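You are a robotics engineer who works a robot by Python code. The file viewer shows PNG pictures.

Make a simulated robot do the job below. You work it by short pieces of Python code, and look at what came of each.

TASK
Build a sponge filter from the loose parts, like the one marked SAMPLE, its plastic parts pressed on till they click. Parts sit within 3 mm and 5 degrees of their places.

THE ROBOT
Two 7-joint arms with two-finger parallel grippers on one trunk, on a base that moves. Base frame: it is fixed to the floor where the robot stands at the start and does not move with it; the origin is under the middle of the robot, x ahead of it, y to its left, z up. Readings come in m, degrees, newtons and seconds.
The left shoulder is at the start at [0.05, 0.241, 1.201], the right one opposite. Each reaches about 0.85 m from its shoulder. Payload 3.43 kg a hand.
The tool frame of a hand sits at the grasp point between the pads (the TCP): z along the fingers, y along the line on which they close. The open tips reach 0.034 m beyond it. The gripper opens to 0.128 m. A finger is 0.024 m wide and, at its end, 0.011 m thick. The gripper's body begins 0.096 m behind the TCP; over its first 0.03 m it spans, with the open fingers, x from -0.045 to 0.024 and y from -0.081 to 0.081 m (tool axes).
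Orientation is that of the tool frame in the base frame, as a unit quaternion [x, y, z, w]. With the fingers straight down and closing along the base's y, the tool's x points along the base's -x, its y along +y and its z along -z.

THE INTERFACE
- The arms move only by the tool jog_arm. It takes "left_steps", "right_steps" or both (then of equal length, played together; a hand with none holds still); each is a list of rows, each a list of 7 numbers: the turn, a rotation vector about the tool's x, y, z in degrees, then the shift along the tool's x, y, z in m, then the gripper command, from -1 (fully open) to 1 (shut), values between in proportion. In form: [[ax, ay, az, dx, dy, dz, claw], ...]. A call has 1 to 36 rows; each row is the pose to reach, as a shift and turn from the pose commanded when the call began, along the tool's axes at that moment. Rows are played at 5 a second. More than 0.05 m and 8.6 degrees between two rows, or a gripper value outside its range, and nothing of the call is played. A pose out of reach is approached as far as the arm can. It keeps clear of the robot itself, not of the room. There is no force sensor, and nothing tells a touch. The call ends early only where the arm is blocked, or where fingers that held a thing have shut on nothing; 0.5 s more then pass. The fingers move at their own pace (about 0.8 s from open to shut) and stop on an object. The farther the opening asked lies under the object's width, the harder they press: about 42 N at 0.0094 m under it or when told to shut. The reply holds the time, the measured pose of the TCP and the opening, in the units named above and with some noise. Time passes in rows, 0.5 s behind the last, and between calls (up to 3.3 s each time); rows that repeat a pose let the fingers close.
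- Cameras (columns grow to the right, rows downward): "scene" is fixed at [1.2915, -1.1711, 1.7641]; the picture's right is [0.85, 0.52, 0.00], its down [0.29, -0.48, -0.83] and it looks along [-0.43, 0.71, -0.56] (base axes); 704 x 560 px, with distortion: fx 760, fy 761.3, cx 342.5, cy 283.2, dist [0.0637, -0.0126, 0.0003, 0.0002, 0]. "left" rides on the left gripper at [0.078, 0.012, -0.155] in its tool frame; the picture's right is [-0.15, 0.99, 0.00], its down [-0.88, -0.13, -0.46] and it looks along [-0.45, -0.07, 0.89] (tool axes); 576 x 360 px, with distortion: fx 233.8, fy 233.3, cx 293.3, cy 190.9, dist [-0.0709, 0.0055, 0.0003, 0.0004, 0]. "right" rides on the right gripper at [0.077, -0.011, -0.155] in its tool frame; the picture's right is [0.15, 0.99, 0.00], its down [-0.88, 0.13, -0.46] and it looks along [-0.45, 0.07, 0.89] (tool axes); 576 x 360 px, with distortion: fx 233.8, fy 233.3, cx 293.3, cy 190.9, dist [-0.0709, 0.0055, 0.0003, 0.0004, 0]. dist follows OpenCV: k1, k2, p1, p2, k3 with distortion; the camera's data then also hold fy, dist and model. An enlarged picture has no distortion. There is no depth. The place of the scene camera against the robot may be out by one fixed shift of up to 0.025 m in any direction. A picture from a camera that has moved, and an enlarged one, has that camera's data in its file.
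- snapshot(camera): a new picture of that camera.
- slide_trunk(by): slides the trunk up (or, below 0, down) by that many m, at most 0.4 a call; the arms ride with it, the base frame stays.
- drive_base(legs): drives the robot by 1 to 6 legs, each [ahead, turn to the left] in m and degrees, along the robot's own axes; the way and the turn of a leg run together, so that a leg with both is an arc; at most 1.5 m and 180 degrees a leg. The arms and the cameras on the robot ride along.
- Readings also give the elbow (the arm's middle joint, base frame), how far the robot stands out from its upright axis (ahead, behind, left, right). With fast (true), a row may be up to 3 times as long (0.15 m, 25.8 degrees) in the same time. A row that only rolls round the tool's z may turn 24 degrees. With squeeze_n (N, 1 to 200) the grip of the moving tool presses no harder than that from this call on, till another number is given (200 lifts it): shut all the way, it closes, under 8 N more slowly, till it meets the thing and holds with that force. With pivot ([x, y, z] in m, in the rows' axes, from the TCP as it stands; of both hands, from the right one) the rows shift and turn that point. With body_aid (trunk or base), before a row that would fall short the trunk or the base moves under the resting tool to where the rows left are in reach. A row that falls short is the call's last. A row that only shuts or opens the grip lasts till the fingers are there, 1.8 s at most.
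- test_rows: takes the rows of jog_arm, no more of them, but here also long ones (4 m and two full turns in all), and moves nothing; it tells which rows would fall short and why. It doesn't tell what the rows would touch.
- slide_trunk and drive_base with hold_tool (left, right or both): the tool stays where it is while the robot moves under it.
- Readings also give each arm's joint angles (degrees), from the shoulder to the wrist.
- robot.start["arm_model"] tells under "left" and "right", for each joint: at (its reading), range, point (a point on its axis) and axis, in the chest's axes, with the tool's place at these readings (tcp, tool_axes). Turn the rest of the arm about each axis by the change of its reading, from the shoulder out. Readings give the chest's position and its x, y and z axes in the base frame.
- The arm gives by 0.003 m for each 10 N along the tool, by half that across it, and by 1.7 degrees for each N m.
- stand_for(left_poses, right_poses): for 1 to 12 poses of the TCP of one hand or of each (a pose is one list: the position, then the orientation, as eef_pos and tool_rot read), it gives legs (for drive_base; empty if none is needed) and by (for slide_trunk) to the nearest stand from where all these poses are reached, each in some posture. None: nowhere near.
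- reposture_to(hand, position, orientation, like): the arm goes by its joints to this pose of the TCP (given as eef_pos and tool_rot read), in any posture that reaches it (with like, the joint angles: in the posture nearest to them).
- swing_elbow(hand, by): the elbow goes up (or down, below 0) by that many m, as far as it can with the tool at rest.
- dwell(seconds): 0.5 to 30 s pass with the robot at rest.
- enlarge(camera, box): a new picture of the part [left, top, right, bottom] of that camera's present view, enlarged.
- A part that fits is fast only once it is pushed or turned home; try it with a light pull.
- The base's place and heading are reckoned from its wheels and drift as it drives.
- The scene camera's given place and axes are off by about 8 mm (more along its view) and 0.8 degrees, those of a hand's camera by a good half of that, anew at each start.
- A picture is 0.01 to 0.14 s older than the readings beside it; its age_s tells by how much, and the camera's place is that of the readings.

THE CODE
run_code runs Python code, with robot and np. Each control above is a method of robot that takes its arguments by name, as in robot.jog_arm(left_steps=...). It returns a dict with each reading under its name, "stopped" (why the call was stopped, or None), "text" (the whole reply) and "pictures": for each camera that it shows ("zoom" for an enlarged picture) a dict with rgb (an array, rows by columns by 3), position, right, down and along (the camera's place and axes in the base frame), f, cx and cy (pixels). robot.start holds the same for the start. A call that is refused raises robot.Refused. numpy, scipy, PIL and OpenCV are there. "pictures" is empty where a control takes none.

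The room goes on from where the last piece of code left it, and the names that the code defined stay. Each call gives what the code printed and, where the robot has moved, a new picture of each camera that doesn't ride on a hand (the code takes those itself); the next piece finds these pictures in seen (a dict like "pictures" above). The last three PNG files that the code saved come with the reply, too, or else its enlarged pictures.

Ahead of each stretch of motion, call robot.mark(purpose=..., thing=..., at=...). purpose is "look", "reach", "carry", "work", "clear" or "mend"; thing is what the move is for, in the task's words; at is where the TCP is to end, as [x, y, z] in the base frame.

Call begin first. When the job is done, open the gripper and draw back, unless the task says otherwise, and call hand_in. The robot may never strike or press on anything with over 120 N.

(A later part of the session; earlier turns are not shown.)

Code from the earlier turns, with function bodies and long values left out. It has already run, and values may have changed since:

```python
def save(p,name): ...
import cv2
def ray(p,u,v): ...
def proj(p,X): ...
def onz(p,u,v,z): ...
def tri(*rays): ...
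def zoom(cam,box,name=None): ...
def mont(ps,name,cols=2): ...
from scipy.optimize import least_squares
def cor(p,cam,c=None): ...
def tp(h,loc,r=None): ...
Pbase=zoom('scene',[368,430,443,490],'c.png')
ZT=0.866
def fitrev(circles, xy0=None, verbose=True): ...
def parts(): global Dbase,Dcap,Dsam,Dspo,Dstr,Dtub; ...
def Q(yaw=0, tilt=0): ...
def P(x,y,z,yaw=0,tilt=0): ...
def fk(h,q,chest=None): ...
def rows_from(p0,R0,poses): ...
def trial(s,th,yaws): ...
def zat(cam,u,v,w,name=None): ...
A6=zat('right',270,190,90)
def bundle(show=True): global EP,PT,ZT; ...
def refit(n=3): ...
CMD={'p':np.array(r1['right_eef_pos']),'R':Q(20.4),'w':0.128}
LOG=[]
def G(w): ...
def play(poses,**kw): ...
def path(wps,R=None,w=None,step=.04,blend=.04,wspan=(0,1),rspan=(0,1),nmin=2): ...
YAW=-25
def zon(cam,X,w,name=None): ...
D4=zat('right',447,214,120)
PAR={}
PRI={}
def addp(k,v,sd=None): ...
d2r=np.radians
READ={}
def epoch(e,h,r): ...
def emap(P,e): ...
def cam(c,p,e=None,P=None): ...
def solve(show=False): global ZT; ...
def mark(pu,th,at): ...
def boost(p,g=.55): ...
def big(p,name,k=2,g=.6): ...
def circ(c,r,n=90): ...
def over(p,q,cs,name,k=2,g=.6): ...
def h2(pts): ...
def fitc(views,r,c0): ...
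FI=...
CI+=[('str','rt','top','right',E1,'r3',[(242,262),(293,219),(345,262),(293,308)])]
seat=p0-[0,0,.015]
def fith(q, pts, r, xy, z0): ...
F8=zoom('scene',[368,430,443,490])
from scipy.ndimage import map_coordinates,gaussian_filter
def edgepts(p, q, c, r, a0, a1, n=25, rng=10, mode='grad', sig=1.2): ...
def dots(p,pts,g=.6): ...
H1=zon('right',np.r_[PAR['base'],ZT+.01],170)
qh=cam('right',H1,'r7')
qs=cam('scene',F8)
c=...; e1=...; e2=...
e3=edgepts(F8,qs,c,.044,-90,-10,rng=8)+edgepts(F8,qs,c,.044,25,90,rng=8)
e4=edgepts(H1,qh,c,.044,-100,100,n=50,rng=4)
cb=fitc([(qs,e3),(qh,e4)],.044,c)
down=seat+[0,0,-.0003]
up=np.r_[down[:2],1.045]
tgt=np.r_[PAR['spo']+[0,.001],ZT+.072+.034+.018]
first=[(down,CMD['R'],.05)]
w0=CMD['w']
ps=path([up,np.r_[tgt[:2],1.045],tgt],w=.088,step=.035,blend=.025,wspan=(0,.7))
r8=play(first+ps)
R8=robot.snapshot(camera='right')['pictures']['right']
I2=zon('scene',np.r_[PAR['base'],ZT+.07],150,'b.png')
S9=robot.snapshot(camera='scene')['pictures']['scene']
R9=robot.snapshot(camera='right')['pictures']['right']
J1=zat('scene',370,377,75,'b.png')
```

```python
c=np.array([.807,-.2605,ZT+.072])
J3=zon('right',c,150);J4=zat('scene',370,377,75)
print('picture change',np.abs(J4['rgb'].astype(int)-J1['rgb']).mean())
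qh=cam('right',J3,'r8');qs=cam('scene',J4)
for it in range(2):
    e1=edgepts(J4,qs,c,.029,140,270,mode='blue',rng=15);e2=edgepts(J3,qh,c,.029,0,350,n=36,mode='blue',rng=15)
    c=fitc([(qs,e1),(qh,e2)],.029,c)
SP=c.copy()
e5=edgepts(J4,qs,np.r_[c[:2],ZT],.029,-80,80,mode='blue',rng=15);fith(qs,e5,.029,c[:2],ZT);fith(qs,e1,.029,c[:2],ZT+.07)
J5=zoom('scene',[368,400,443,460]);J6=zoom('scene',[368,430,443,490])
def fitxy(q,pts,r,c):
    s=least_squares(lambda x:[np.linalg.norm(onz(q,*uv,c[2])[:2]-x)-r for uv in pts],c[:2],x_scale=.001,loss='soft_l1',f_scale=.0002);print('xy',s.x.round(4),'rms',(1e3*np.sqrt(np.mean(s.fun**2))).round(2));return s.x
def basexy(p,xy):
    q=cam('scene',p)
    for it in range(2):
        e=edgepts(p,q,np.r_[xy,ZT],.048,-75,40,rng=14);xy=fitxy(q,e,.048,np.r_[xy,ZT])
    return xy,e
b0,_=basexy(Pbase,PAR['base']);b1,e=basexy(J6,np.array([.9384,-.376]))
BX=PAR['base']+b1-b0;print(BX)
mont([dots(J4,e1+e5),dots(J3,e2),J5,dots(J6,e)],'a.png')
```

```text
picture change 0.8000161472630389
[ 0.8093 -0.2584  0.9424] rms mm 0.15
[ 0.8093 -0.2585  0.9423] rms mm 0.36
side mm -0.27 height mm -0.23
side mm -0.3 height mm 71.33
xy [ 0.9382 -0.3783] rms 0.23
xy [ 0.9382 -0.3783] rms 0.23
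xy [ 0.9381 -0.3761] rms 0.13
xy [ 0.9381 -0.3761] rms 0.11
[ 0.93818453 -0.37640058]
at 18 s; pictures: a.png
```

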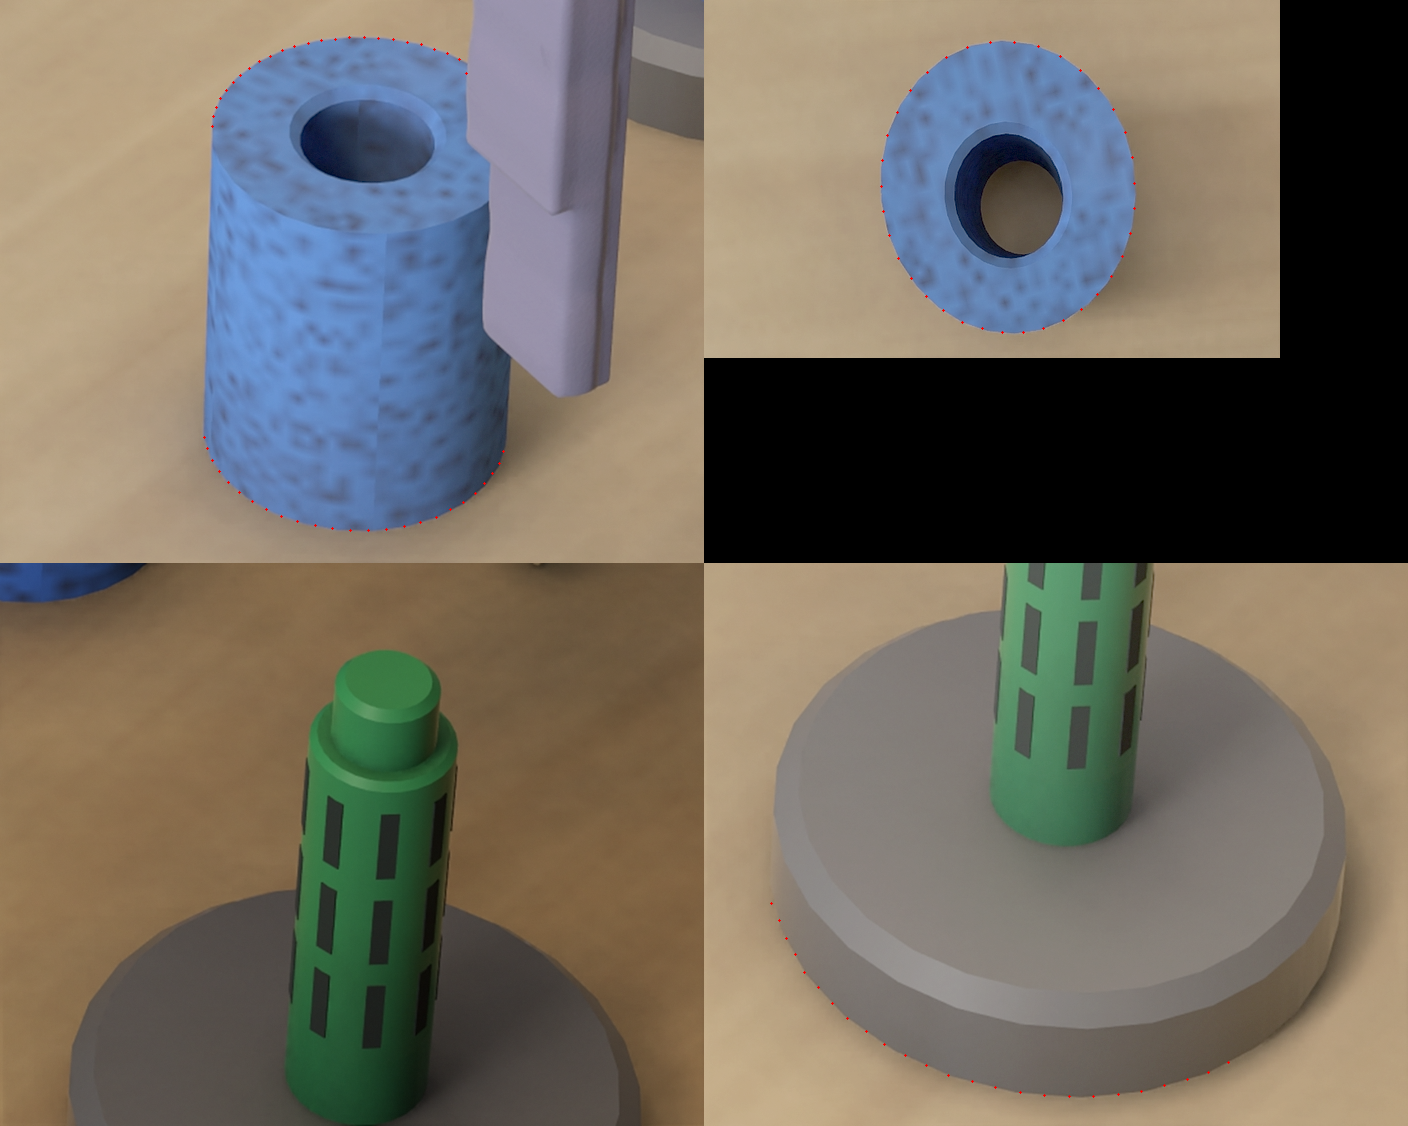

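```python
OFF=np.array([.0015,-.001,-.0005])
tgt=np.array([.8091,-.2587,ZT+.060])-OFF
mark('reach','blue sponge',tgt)
r9=play(path([np.r_[tgt[:2],CMD['p'][2]],tgt],step=.028,blend=.02));epoch('r9','right',r9)
K1=zon('right',SP,190);K2=zon('scene',SP-[0,0,.03],90)
qh=cam('right',K1,'r9')
e=edgepts(K1,qh,SP,.0144,0,350,n=36,rng=10);fitxy(qh,e,.0144,SP)
mont([dots(K1,e),K2],'a.png')
```

```text
t 20.2 cmd [ 0.8076 -0.2577  0.9314] read-cmd mm [-0.8 -0.3 -0.2] rot [0.25 0.06 0.18] w 0.0876 stopped None q [42.0, 92.2, -49.7, 112.3, -91.2, 82.2, -114.1] chest [0.3208, 0.0564, 1.2003]
xy [ 0.8096 -0.2599] rms 1.42
at 20 s; pictures: scene, a.png
```

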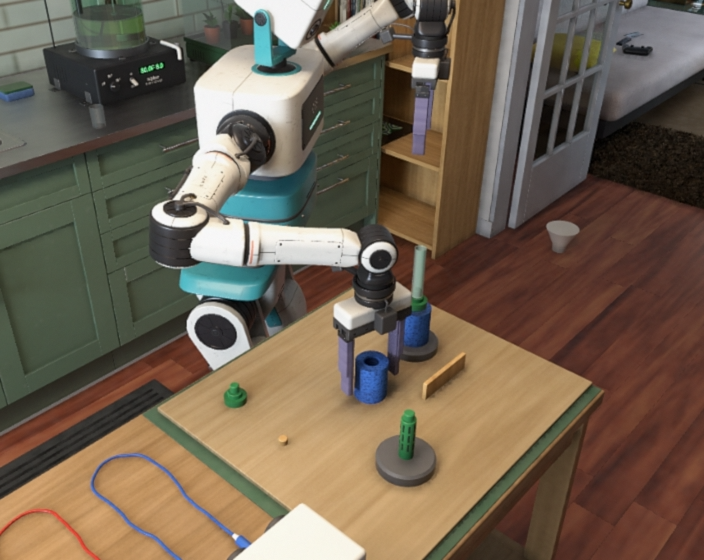

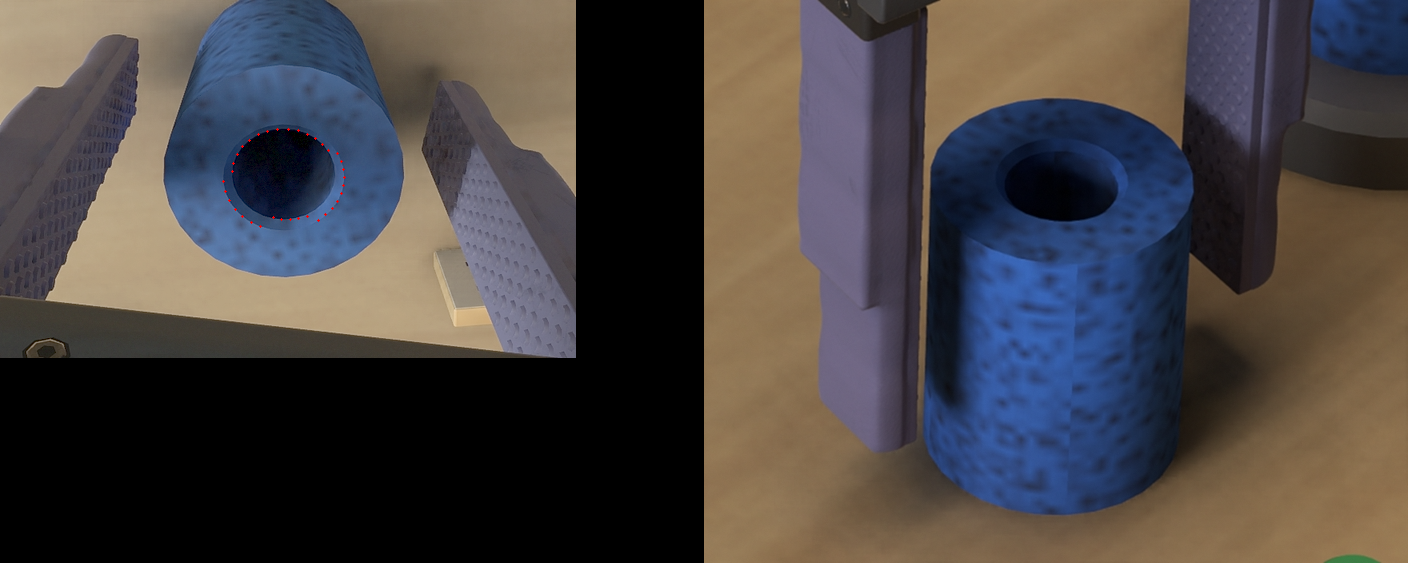

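```python
g=CMD['p'].copy()
mark('reach','blue sponge',g)
r10=play([(g,CMD['R'],0.0)],squeeze_n=20)
assert .045<r10['right_width']<.062
rel=np.array([.8093,-.259])-np.array(r9['right_eef_pos'][:2]);ax=np.array([np.cos(d2r(YAW)),np.sin(d2r(YAW))]);rel=ax*(rel@ax)
tgt=np.r_[BX-rel-[.0002,-.0015],g[2]+.108+.009]
mark('carry','blue sponge',tgt)
r11=play(path([g+[0,0,.135],np.r_[tgt[:2],g[2]+.135],tgt],step=.038,blend=.05));epoch('r11','right',r11)
M1=zon('right',np.r_[BX,ZT+.10],230);big(M1,'a.png');M2=zon('scene',np.r_[BX,ZT+.125],110);big(M2,'b.png',1)
```

```text
t 22.5 cmd [ 0.8076 -0.2577  0.9314] read-cmd mm [ 0.2  0.  -0.4] rot [0.25 0.06 0.18] w 0.0571 stopped None q [42.0, 92.2, -49.6, 112.3, -91.2, 82.2, -114.1] chest [0.3208, 0.0564, 1.2003]
t 25.2 cmd [ 0.9355 -0.3738  1.0484] read-cmd mm [ 1.8 -0.   0.3] rot [0.25 0.06 0.18] w 0.0571 stopped None q [72.4, 72.0, -46.1, 63.4, -107.7, 111.4, -148.8] chest [0.3207, 0.0568, 1.2002]
at 25 s; pictures: scene, a.png, b.png
```

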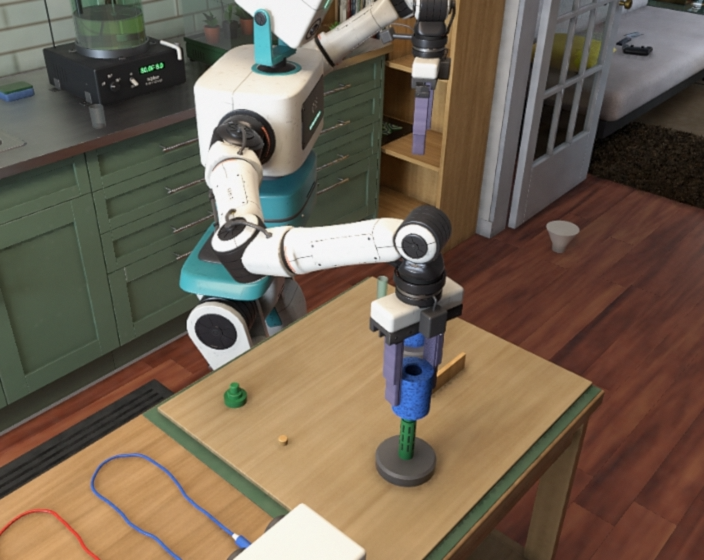

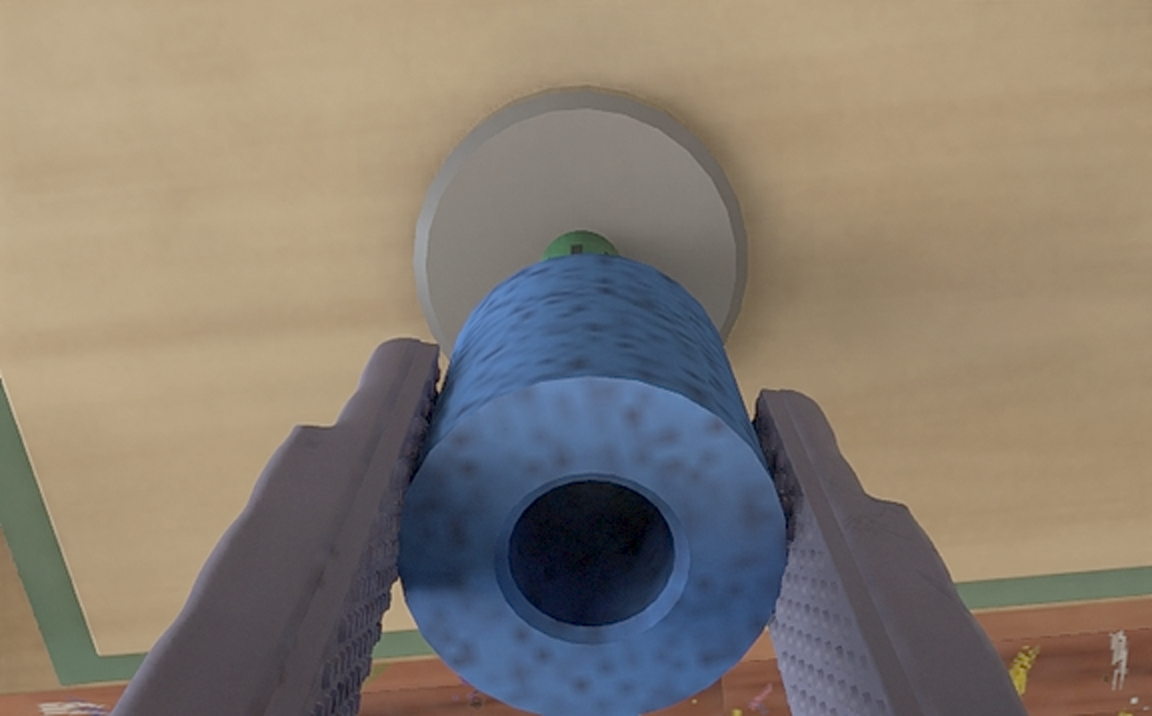

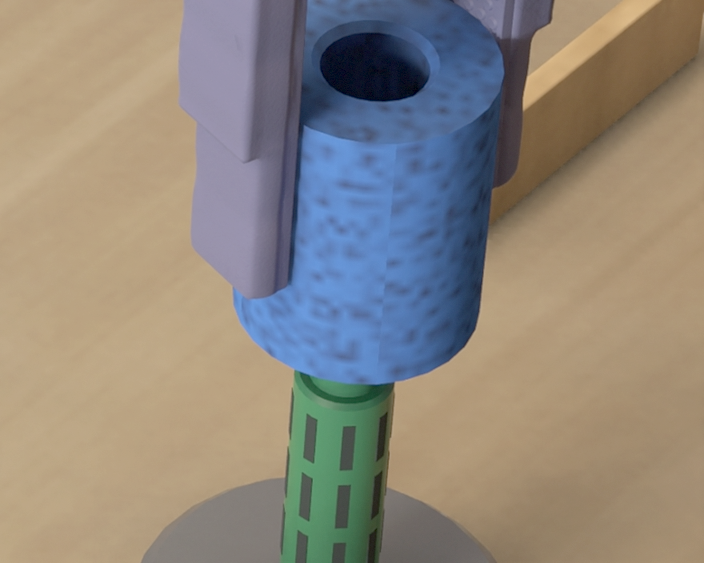

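```python
M3=zon('right',np.r_[BX,ZT+.04],140);M4=zoom('scene',[368,430,443,490])
qh=cam('right',M3,'r11');qs=cam('scene',M2);q4=cam('scene',M4)
c=np.r_[BX+[.001,.001],ZT+.117]
for it in range(3):
    e1=edgepts(M2,qs,c,.029,-70,80,mode='blue',rng=12);e2=edgepts(M3,qh,c,.029,-60,60,mode='blue',rng=12)
    c=fitc([(qs,e1),(qh,e2)],.029,c)
cb=np.r_[BX,ZT+.0201]
for it in range(2):
    e3=edgepts(M4,q4,cb,.012,-80,80,mode='green');e4=edgepts(M3,qh,cb,.012,-55,55,mode='green',rng=5)
    cb=fitc([(q4,e3),(qh,e4)],.012,cb)
print((c-cb)*1e3)
e5=edgepts(M2,qs,np.r_[BX,ZT+.0945],.012,-80,80,rng=3);fith(qs,e5,.012,BX,ZT+.095)
mont([dots(M2,e1+e5),dots(M3,e2+e4)],'a.png')
```

```text
[ 0.9385 -0.3745  0.9891] rms mm 0.34
[ 0.9385 -0.3745  0.9892] rms mm 0.33
[ 0.9385 -0.3745  0.9891] rms mm 0.34
[ 0.9382 -0.3762  0.8911] rms mm 0.09
[ 0.9381 -0.3762  0.8911] rms mm 0.09
[ 0.37440391  1.67793748 98.07391678]
side mm -0.02 height mm 95.2
at 25 s; pictures: a.png
```

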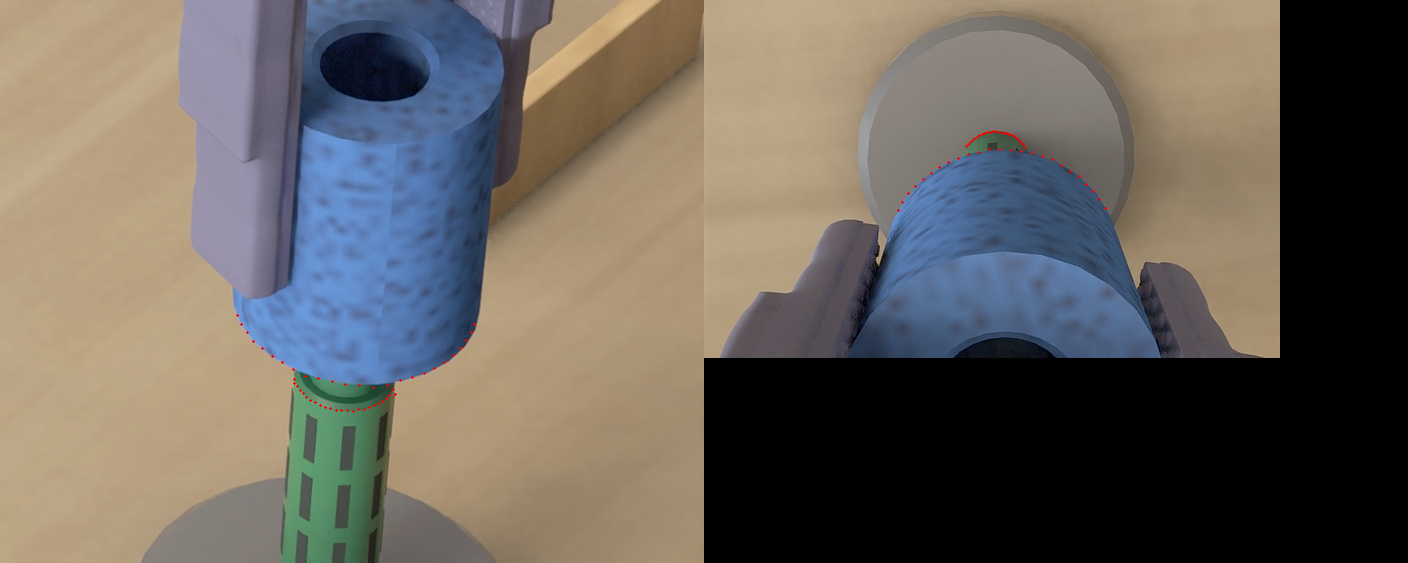

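```python
p0=CMD['p']-[.0005,.0015,0];seat=p0-[0,0,.0975]
mark('carry','blue sponge',seat)
r=play([(p0-[0,0,d],CMD['R'],0) for d in(.005,.012,.019,.026,.034,.043)])
assert LOG[-1][1][2]<.005
r12=play([(p0-[0,0,d],CMD['R'],0) for d in(.054,.067,.079,.089,.096,.0995)]);epoch('r12','right',r12)
N1=zon('right',np.r_[BX,ZT+.07],200,'a.png');N2=zon('scene',np.r_[BX,ZT+.055],120,'b.png')
qs=cam('scene',N2);e=edgepts(N2,qs,np.r_[BX,ZT+.02],.029,-60,80,mode='blue',rng=12);fith(qs,e,.029,BX,ZT+.02)
```

```text
t 26.9 cmd [ 0.935  -0.3753  1.0054] read-cmd mm [ 1.  -2.  -1.2] rot [ 0.29 -0.3   0.18] w 0.0571 stopped None q [64.7, 74.6, -46.8, 66.2, -103.7, 104.0, -147.4] chest [0.321, 0.0569, 1.2002]
t 28.3 cmd [ 0.935  -0.3753  0.9489] read-cmd mm [1.2 0.9 0.6] rot [0.   0.   0.18] w 0.0571 stopped None q [57.5, 74.6, -48.6, 65.6, -101.4, 95.6, -147.4] chest [0.3201, 0.0575, 1.2028]
side mm -0.98 height mm 20.25
at 28 s; pictures: scene, a.png, b.png
```

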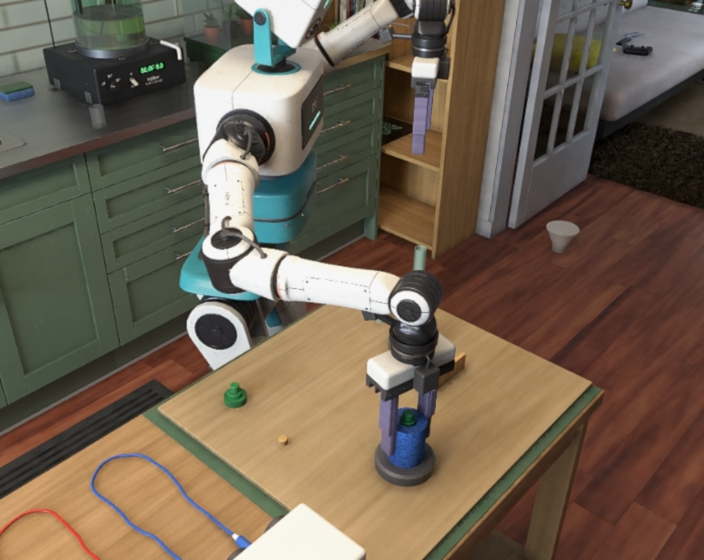

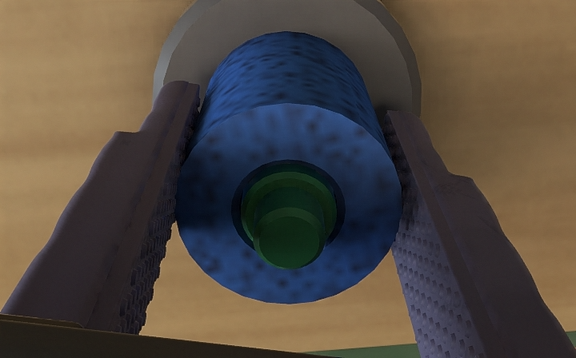

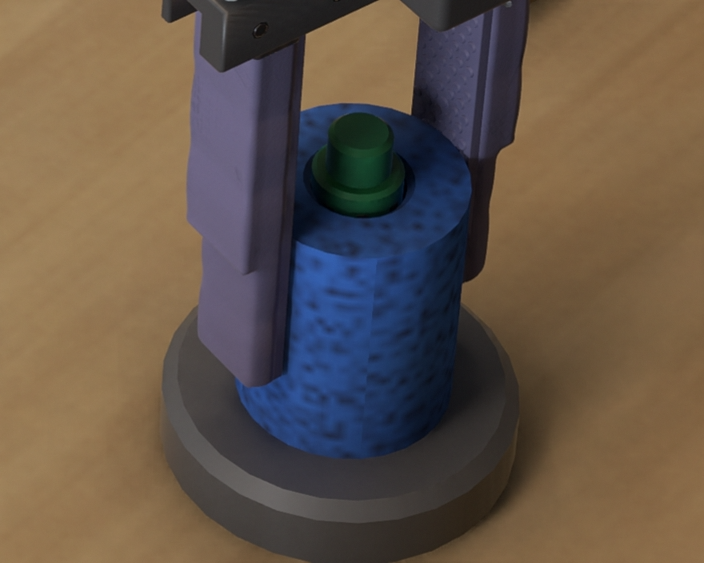

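```python
p0=CMD['p'].copy()
mark('clear','blue sponge',p0+[0,0,.001])
r=play([(p0,CMD['R'],.08)],squeeze_n=200)
tgt=np.r_[PAR['cap']-[.0005,0],ZT+.036+.034+.014]
mark('reach','green cap',tgt)
r13=play(path([np.r_[p0[:2],1.045],[.70,-.394,1.03],np.r_[tgt[:2],1.0],tgt],w=.066,step=.044,blend=.03,wspan=(.4,.9)));epoch('r13','right',r13)
c=np.r_[PAR['cap'],ZT+.0129]
O1=zon('right',c+[0,0,.02],130);O2=zon('scene',c+[0,0,.025],80)
over(O1,cam('right',O1,'r13'),[(c,.02),(np.r_[c[:2],ZT+.0358],.0065),(np.r_[c[:2],ZT],.02)],'a.png');over(O2,cam('scene',O2),[(c,.02),(np.r_[c[:2],ZT+.0358],.0065)],'b.png')
```

```text
t 29.1 cmd [ 0.935  -0.3753  0.9489] read-cmd mm [ 2.9 -0.  -1.6] rot [0.   0.   0.18] w 0.0798 stopped None q [57.4, 74.4, -48.7, 65.4, -101.5, 95.3, -147.4] chest [0.3204, 0.0566, 1.2015]
t 32.4 cmd [ 0.6192 -0.3999  0.9549] read-cmd mm [ 0.5  4.2 -0.8] rot [ 0.11 -0.02  0.29] w 0.0656 stopped None q [68.2, 139.0, -86.0, 129.4, -83.7, 71.6, -144.9] chest [0.3205, 0.0565, 1.2011]
at 32 s; pictures: scene, a.png, b.png
```

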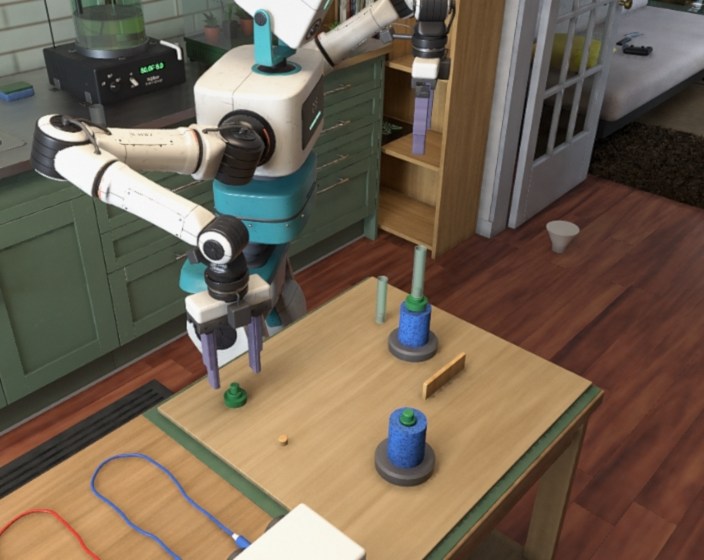

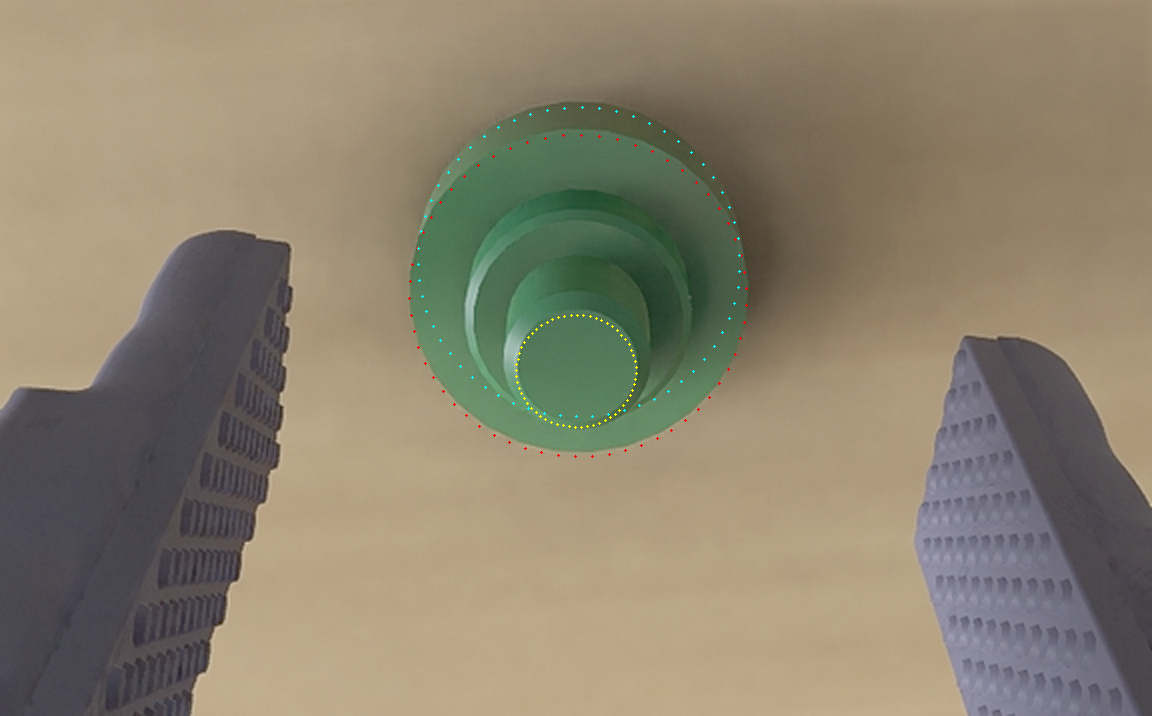

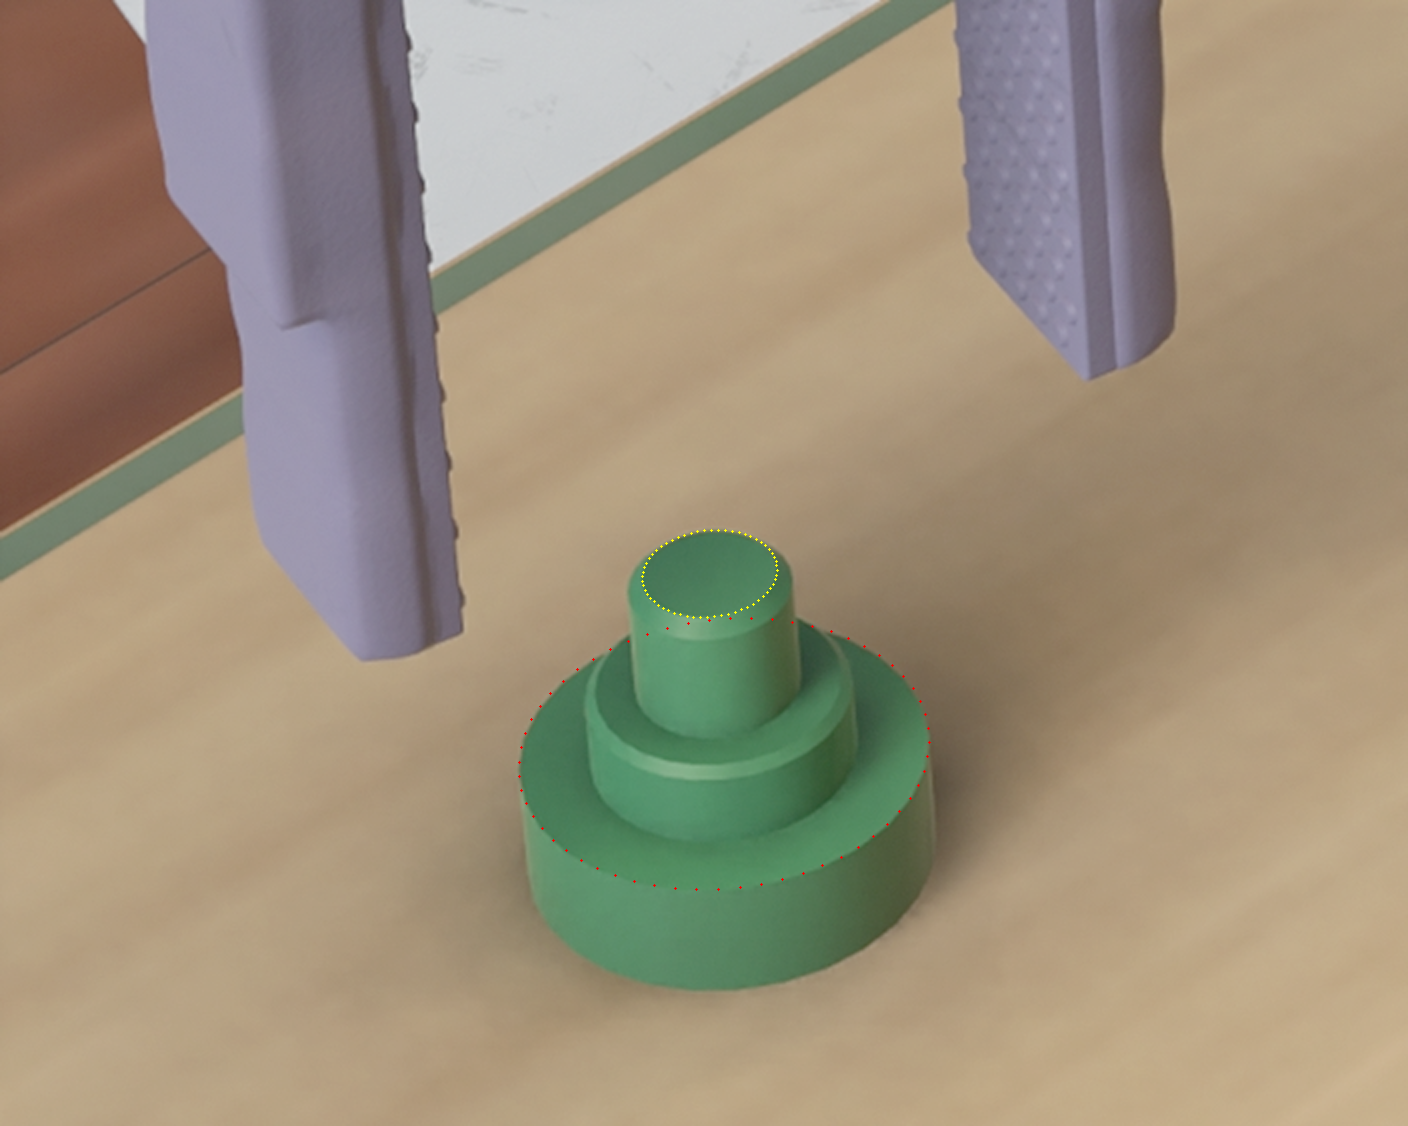

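```python
for e in('r5','r6','r7','r8','r9','r11','r12'): PAR.pop(e);PRI.pop(e)
FI+=[('scene',O2,'r13',sx,sy,h2([uv])[0]) for sx,sy,uv in[(1,1,(971,250)),(-1,1,(1088,381)),(-1,-1,(463,633))]]
FI+=[('right',O1,'r13',sx,sy,h2([uv])[0]) for sx,sy,uv in[(1,1,(964,336)),(1,-1,(291,242))]]
q=cam('right',O1,'r13');c=np.r_[PAR['cap'],ZT+.0129]
CI+=[('cap','R','t1','right',O1,'r13',edgepts(O1,q,c,.02,100,260,n=7,mode='green',rng=6)),('cap','R',None,'right',O1,'r13',edgepts(O1,q,np.r_[c[:2],ZT],.02,-50,50,n=5,mode='green',rng=6))]
solve()
print('hand',READ['r13'][0]+PAR['r13'][:3])
U1=zoom('scene',[368,400,443,460]);U2=zoom('scene',[368,430,443,490])
b1,e=basexy(U2,BX);b0,_=basexy(Pbase,PAR['base']);BX=PAR['base']+b1-b0;print(BX)
over(U1,cam('scene',U1),[(np.r_[BX,ZT+.108],.0069),(np.r_[BX,ZT+.0947],.012),(np.r_[BX,ZT+.0921],.029)],'a.png')
```

```text
scene [-6.  -3.1  3.2] [ 1.06  0.73 -0.51]
left [5.  3.3 1.3] [ 0.26 -0.59  0.03]
right [-0.3  0.4 -3.6] [-0.02 -0.28  0.28]
drift [ 0.     -0.0041  0.0047] +- [1.  1.4 2.2] | ZT [0.8707] +- [0.6] | fing [0.0117 0.0009 0.0341] +- [0.1 0.1 0.5] | r0 [ 0.3  0.3 -0.2] [-0.02 -0.01 -0.01]
l0 [-0.3 -0.3  0.2] [-0.01  0.   -0.03]
r1 [ 0.2 -0.  -0.1] [ 0.18 -0.    0.03]
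l1 [-0.1  0.5 -0.5] [-0.07  0.03 -0.01]
r2 [-0.4  0.8 -0.4] [-0.08  0.06  0.01]
c1 [ 0.5173 -0.4833  0.8706] +- [1.2 1.  1. ] | c2 [0.6247 0.0792 0.8701] +- [0.7 0.8 0.9] | m1 [ 0.4999 -0.503   0.8612] +- [1.2 0.9 1.2] | cap [ 0.6198 -0.4   ] +- [0.4 0.4] | cap.R [0.0199] +- [0.1] | cap.top [0.0359] +- [0.3] | str [ 0.7484 -0.4405] +- [0.4 0.4] | str.R [0.012] +- [0.1] | str.top [0.0878] +- [0.3] | base [ 0.9384 -0.3785] +- [0.4 0.4] | base.R [0.048] +- [0.2] | base.top [0.0318] +- [0.3] | spo [ 0.896  -0.2706] +- [0.4 0.4] | spo.R [0.0289] +- [0.1] | spo.top [0.0721] +- [0.2] | tub [ 0.7203 -0.0576] +- [0.4 0.4] | tub.R [0.0104] +- [0.1] | tub.top [0.1002] +- [0.2] | sam [ 0.8136 -0.0991] +- [0.4 0.4] | sam.top [0.2188] +- [0.4] | cap.t1 [0.0129] +- [0.2] | cap.t2 [0.0209] +- [0.4] | cap.r2 [0.013] +- [0.3] | cap.rt [0.0065] +- [0.1] | str.sh [0.0744] +- [0.3] | str.rt [0.0069] +- [0.1] | base.t1 [0.0156] +- [0.3] | base.t2 [0.0201] +- [0.3] | base.r2 [0.0439] +- [0.1] | base.rp [0.0089] +- [0.1] | r3 [ 0.1 -0.5  0.1] [-0.02  0.02 -0.01]
r4 [ 0.2 -0.7  0.3] [-0.1   0.11  0.04]
r13 [-0.  -0.1  0.6] [ 0.05 -0.04  0.01]

rms 0.8004214286877733 [('r1', array([ 0.3, -0. , -0.2,  1.8, -0. ,  0.3])), ('firightr0', array([0.5, 2.2])), ('firightr2', array([ 2.3, -2.2])), ('firightr2', array([ 1. , -2.8])), ('fiscener4', array([-3.2,  0.8])), ('fiscener4', array([-3.4,  0. ])), ('firightr13', array([0.8, 2.5])), ('baset1scene', array([-1.2,  2.2,  3. , -0.6, -1.3, -1.9, -0.9, -0.5])), ('baset2scene', array([ 1.1,  1.4,  1.9,  0.3, -1.9, -0.6,  0.2,  0.1])), ('baset2right', array([ 0. , -2. , -1.4, -0.4, -0.6,  0.5,  0.6,  0.1,  0.6,  0.2])), ('capNoneright', array([-4.3,  1. ,  0.6,  0.6,  0.7]))]
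hand [ 0.61969158 -0.39583141  0.95474457]
xy [ 0.937  -0.3762] rms 0.13
xy [ 0.937  -0.3762] rms 0.11
xy [ 0.9384 -0.3782] rms 0.23
xy [ 0.9384 -0.3782] rms 0.23
[ 0.93703334 -0.37644237]
at 32 s; pictures: a.png
```

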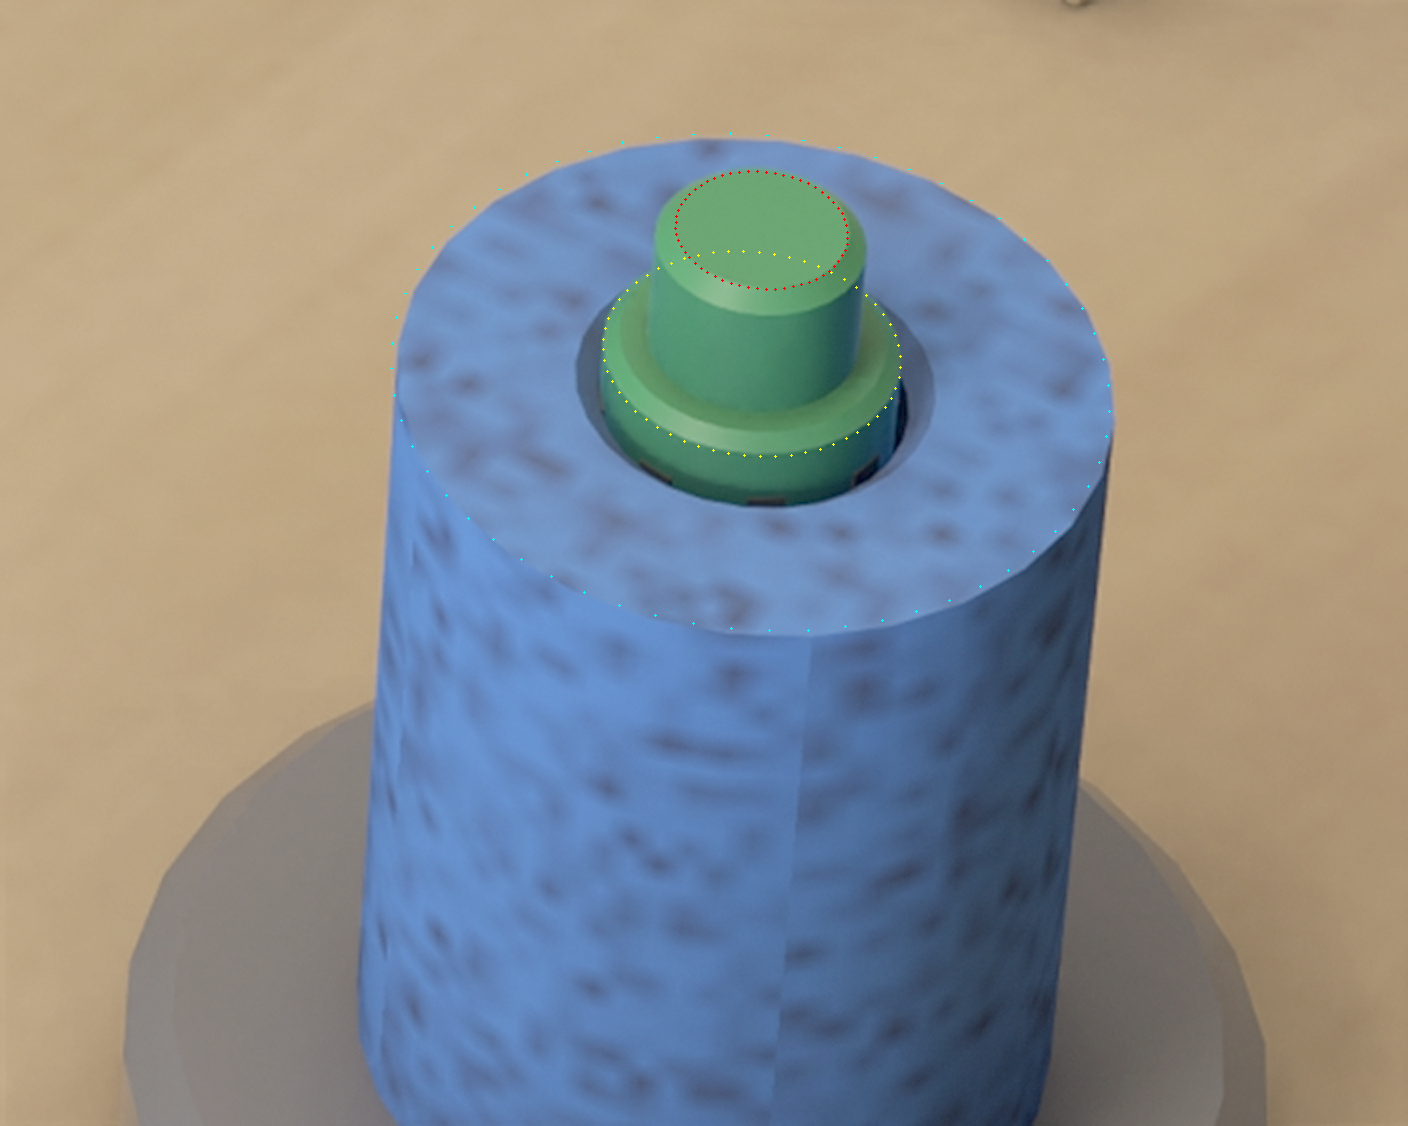

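```python
tgt=np.array([.6193,-.4000-.003,.9073])
mark('reach','green cap',tgt)
r=play(path([tgt+[0,0,.028],tgt],step=.018,blend=.008))
e=np.array(r['right_eef_pos'])-np.r_[PAR['cap'],.907];print(e*1e3)
if np.abs(e).max()<.0025:
    r14=play([(tgt,CMD['R'],0)]);epoch('r14','right',r14)
c=np.r_[PAR['cap'],ZT+.0129]
O3=zon('right',c,130,'a.png');O4=zon('scene',c+[0,0,.01],60,'b.png')
```

```text
t 33.5 cmd [ 0.6193 -0.403   0.9073] read-cmd mm [ 2.9 -0.1 -0.4] rot [0.14 0.09 0.18] w 0.0656 stopped None q [68.6, 135.1, -95.6, 127.0, -90.1, 64.5, -143.7] chest [0.3208, 0.0545, 1.2004]
[ 2.4336496  -3.11192038 -0.1       ]
at 34 s; pictures: scene, a.png, b.png
```

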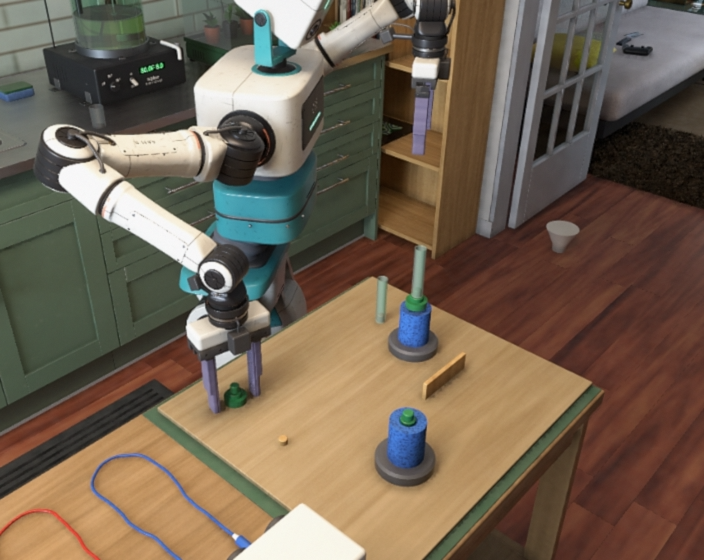

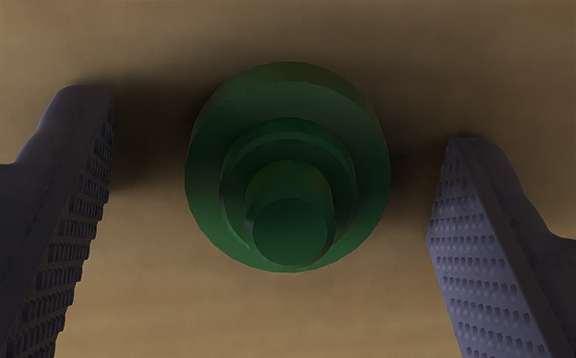

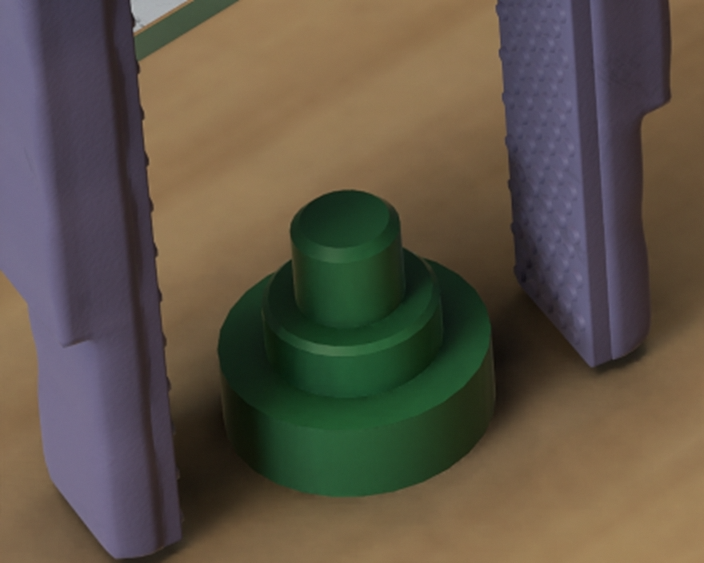

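```python
tgt=CMD['p']+[-.0018,.0022,0]
mark('reach','green cap',tgt)
r14=play([(tgt,CMD['R'],.052),(tgt,CMD['R'],0)]);epoch('r14','right',r14)
c=np.r_[PAR['cap'],ZT+.0129]
O3=zon('right',c,130);big(O3,'a.png',1);O4=zon('scene',c+[0,0,.01],60,'b.png')
print(np.array(r14['right_eef_pos'])-np.r_[PAR['cap'],ZT])
```

```text
t 34.7 cmd [ 0.6175 -0.4008  0.9073] read-cmd mm [0.8 0.6 0.2] rot [0.14 0.09 0.18] w 0.0388 stopped None q [68.5, 135.6, -95.7, 127.8, -90.3, 64.2, -143.3] chest [0.3207, 0.0546, 1.2004]
[-0.00146635 -0.00021192  0.03675376]
at 35 s; pictures: scene, a.png, b.png
```

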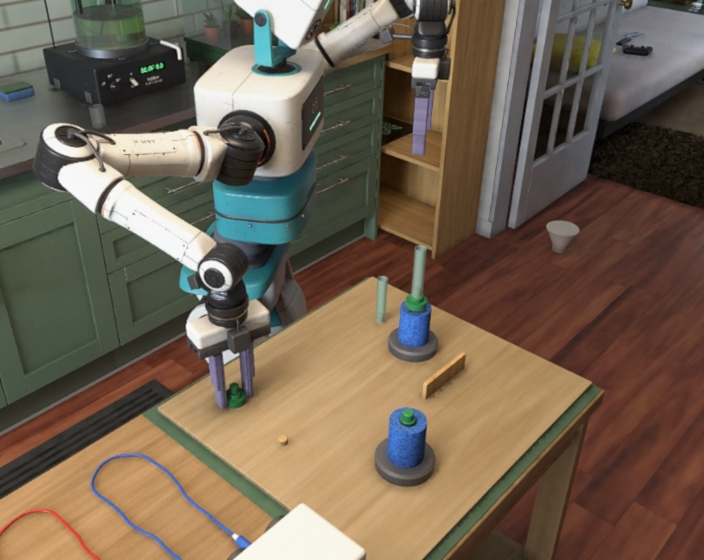

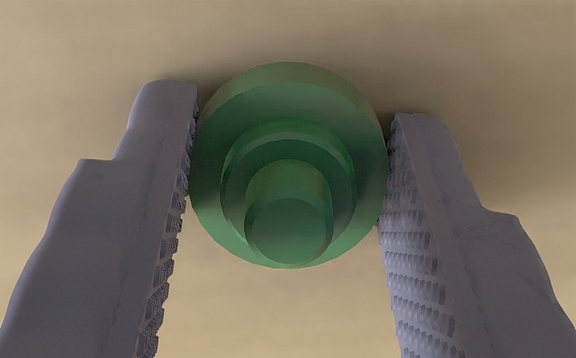

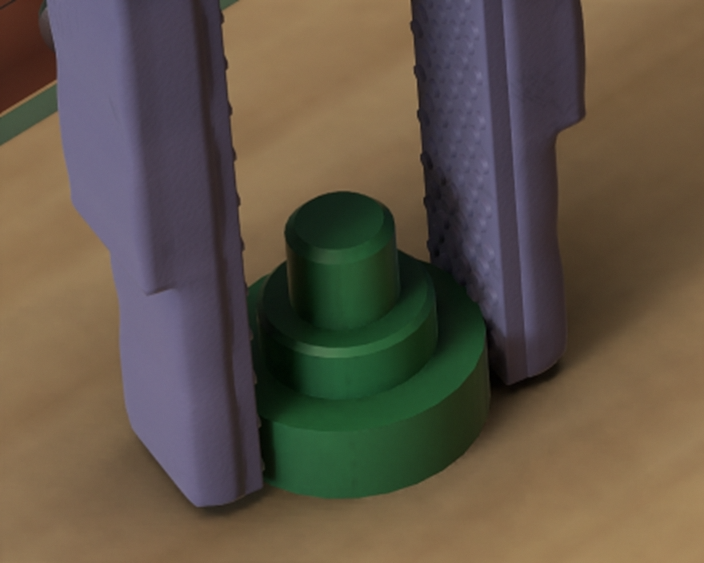

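```python
g=CMD['p'].copy()
tgt=np.r_[BX-[.0008,-.0004]-[.001,-.001],g[2]+.108+.008]
mark('carry','green cap',tgt)
r15=play(path([g+[0,0,.06],[.84,-.384,g[2]+.14],np.r_[tgt[:2],g[2]+.14],tgt],step=.04,blend=.035));epoch('r15','right',r15)
V1=zon('right',np.r_[BX,ZT+.10],170);big(V1,'a.png');V2=zon('scene',np.r_[BX,ZT+.118],75);big(V2,'b.png',2)
```

```text
t 38.0 cmd [ 0.9352 -0.375   1.0233] read-cmd mm [ 0.4  1.6 -1. ] rot [0.14 0.09 0.18] w 0.0388 stopped None q [67.4, 73.3, -46.1, 65.2, -105.6, 107.2, -147.7] chest [0.3211, 0.0561, 1.2019]
at 38 s; pictures: scene, a.png, b.png
```

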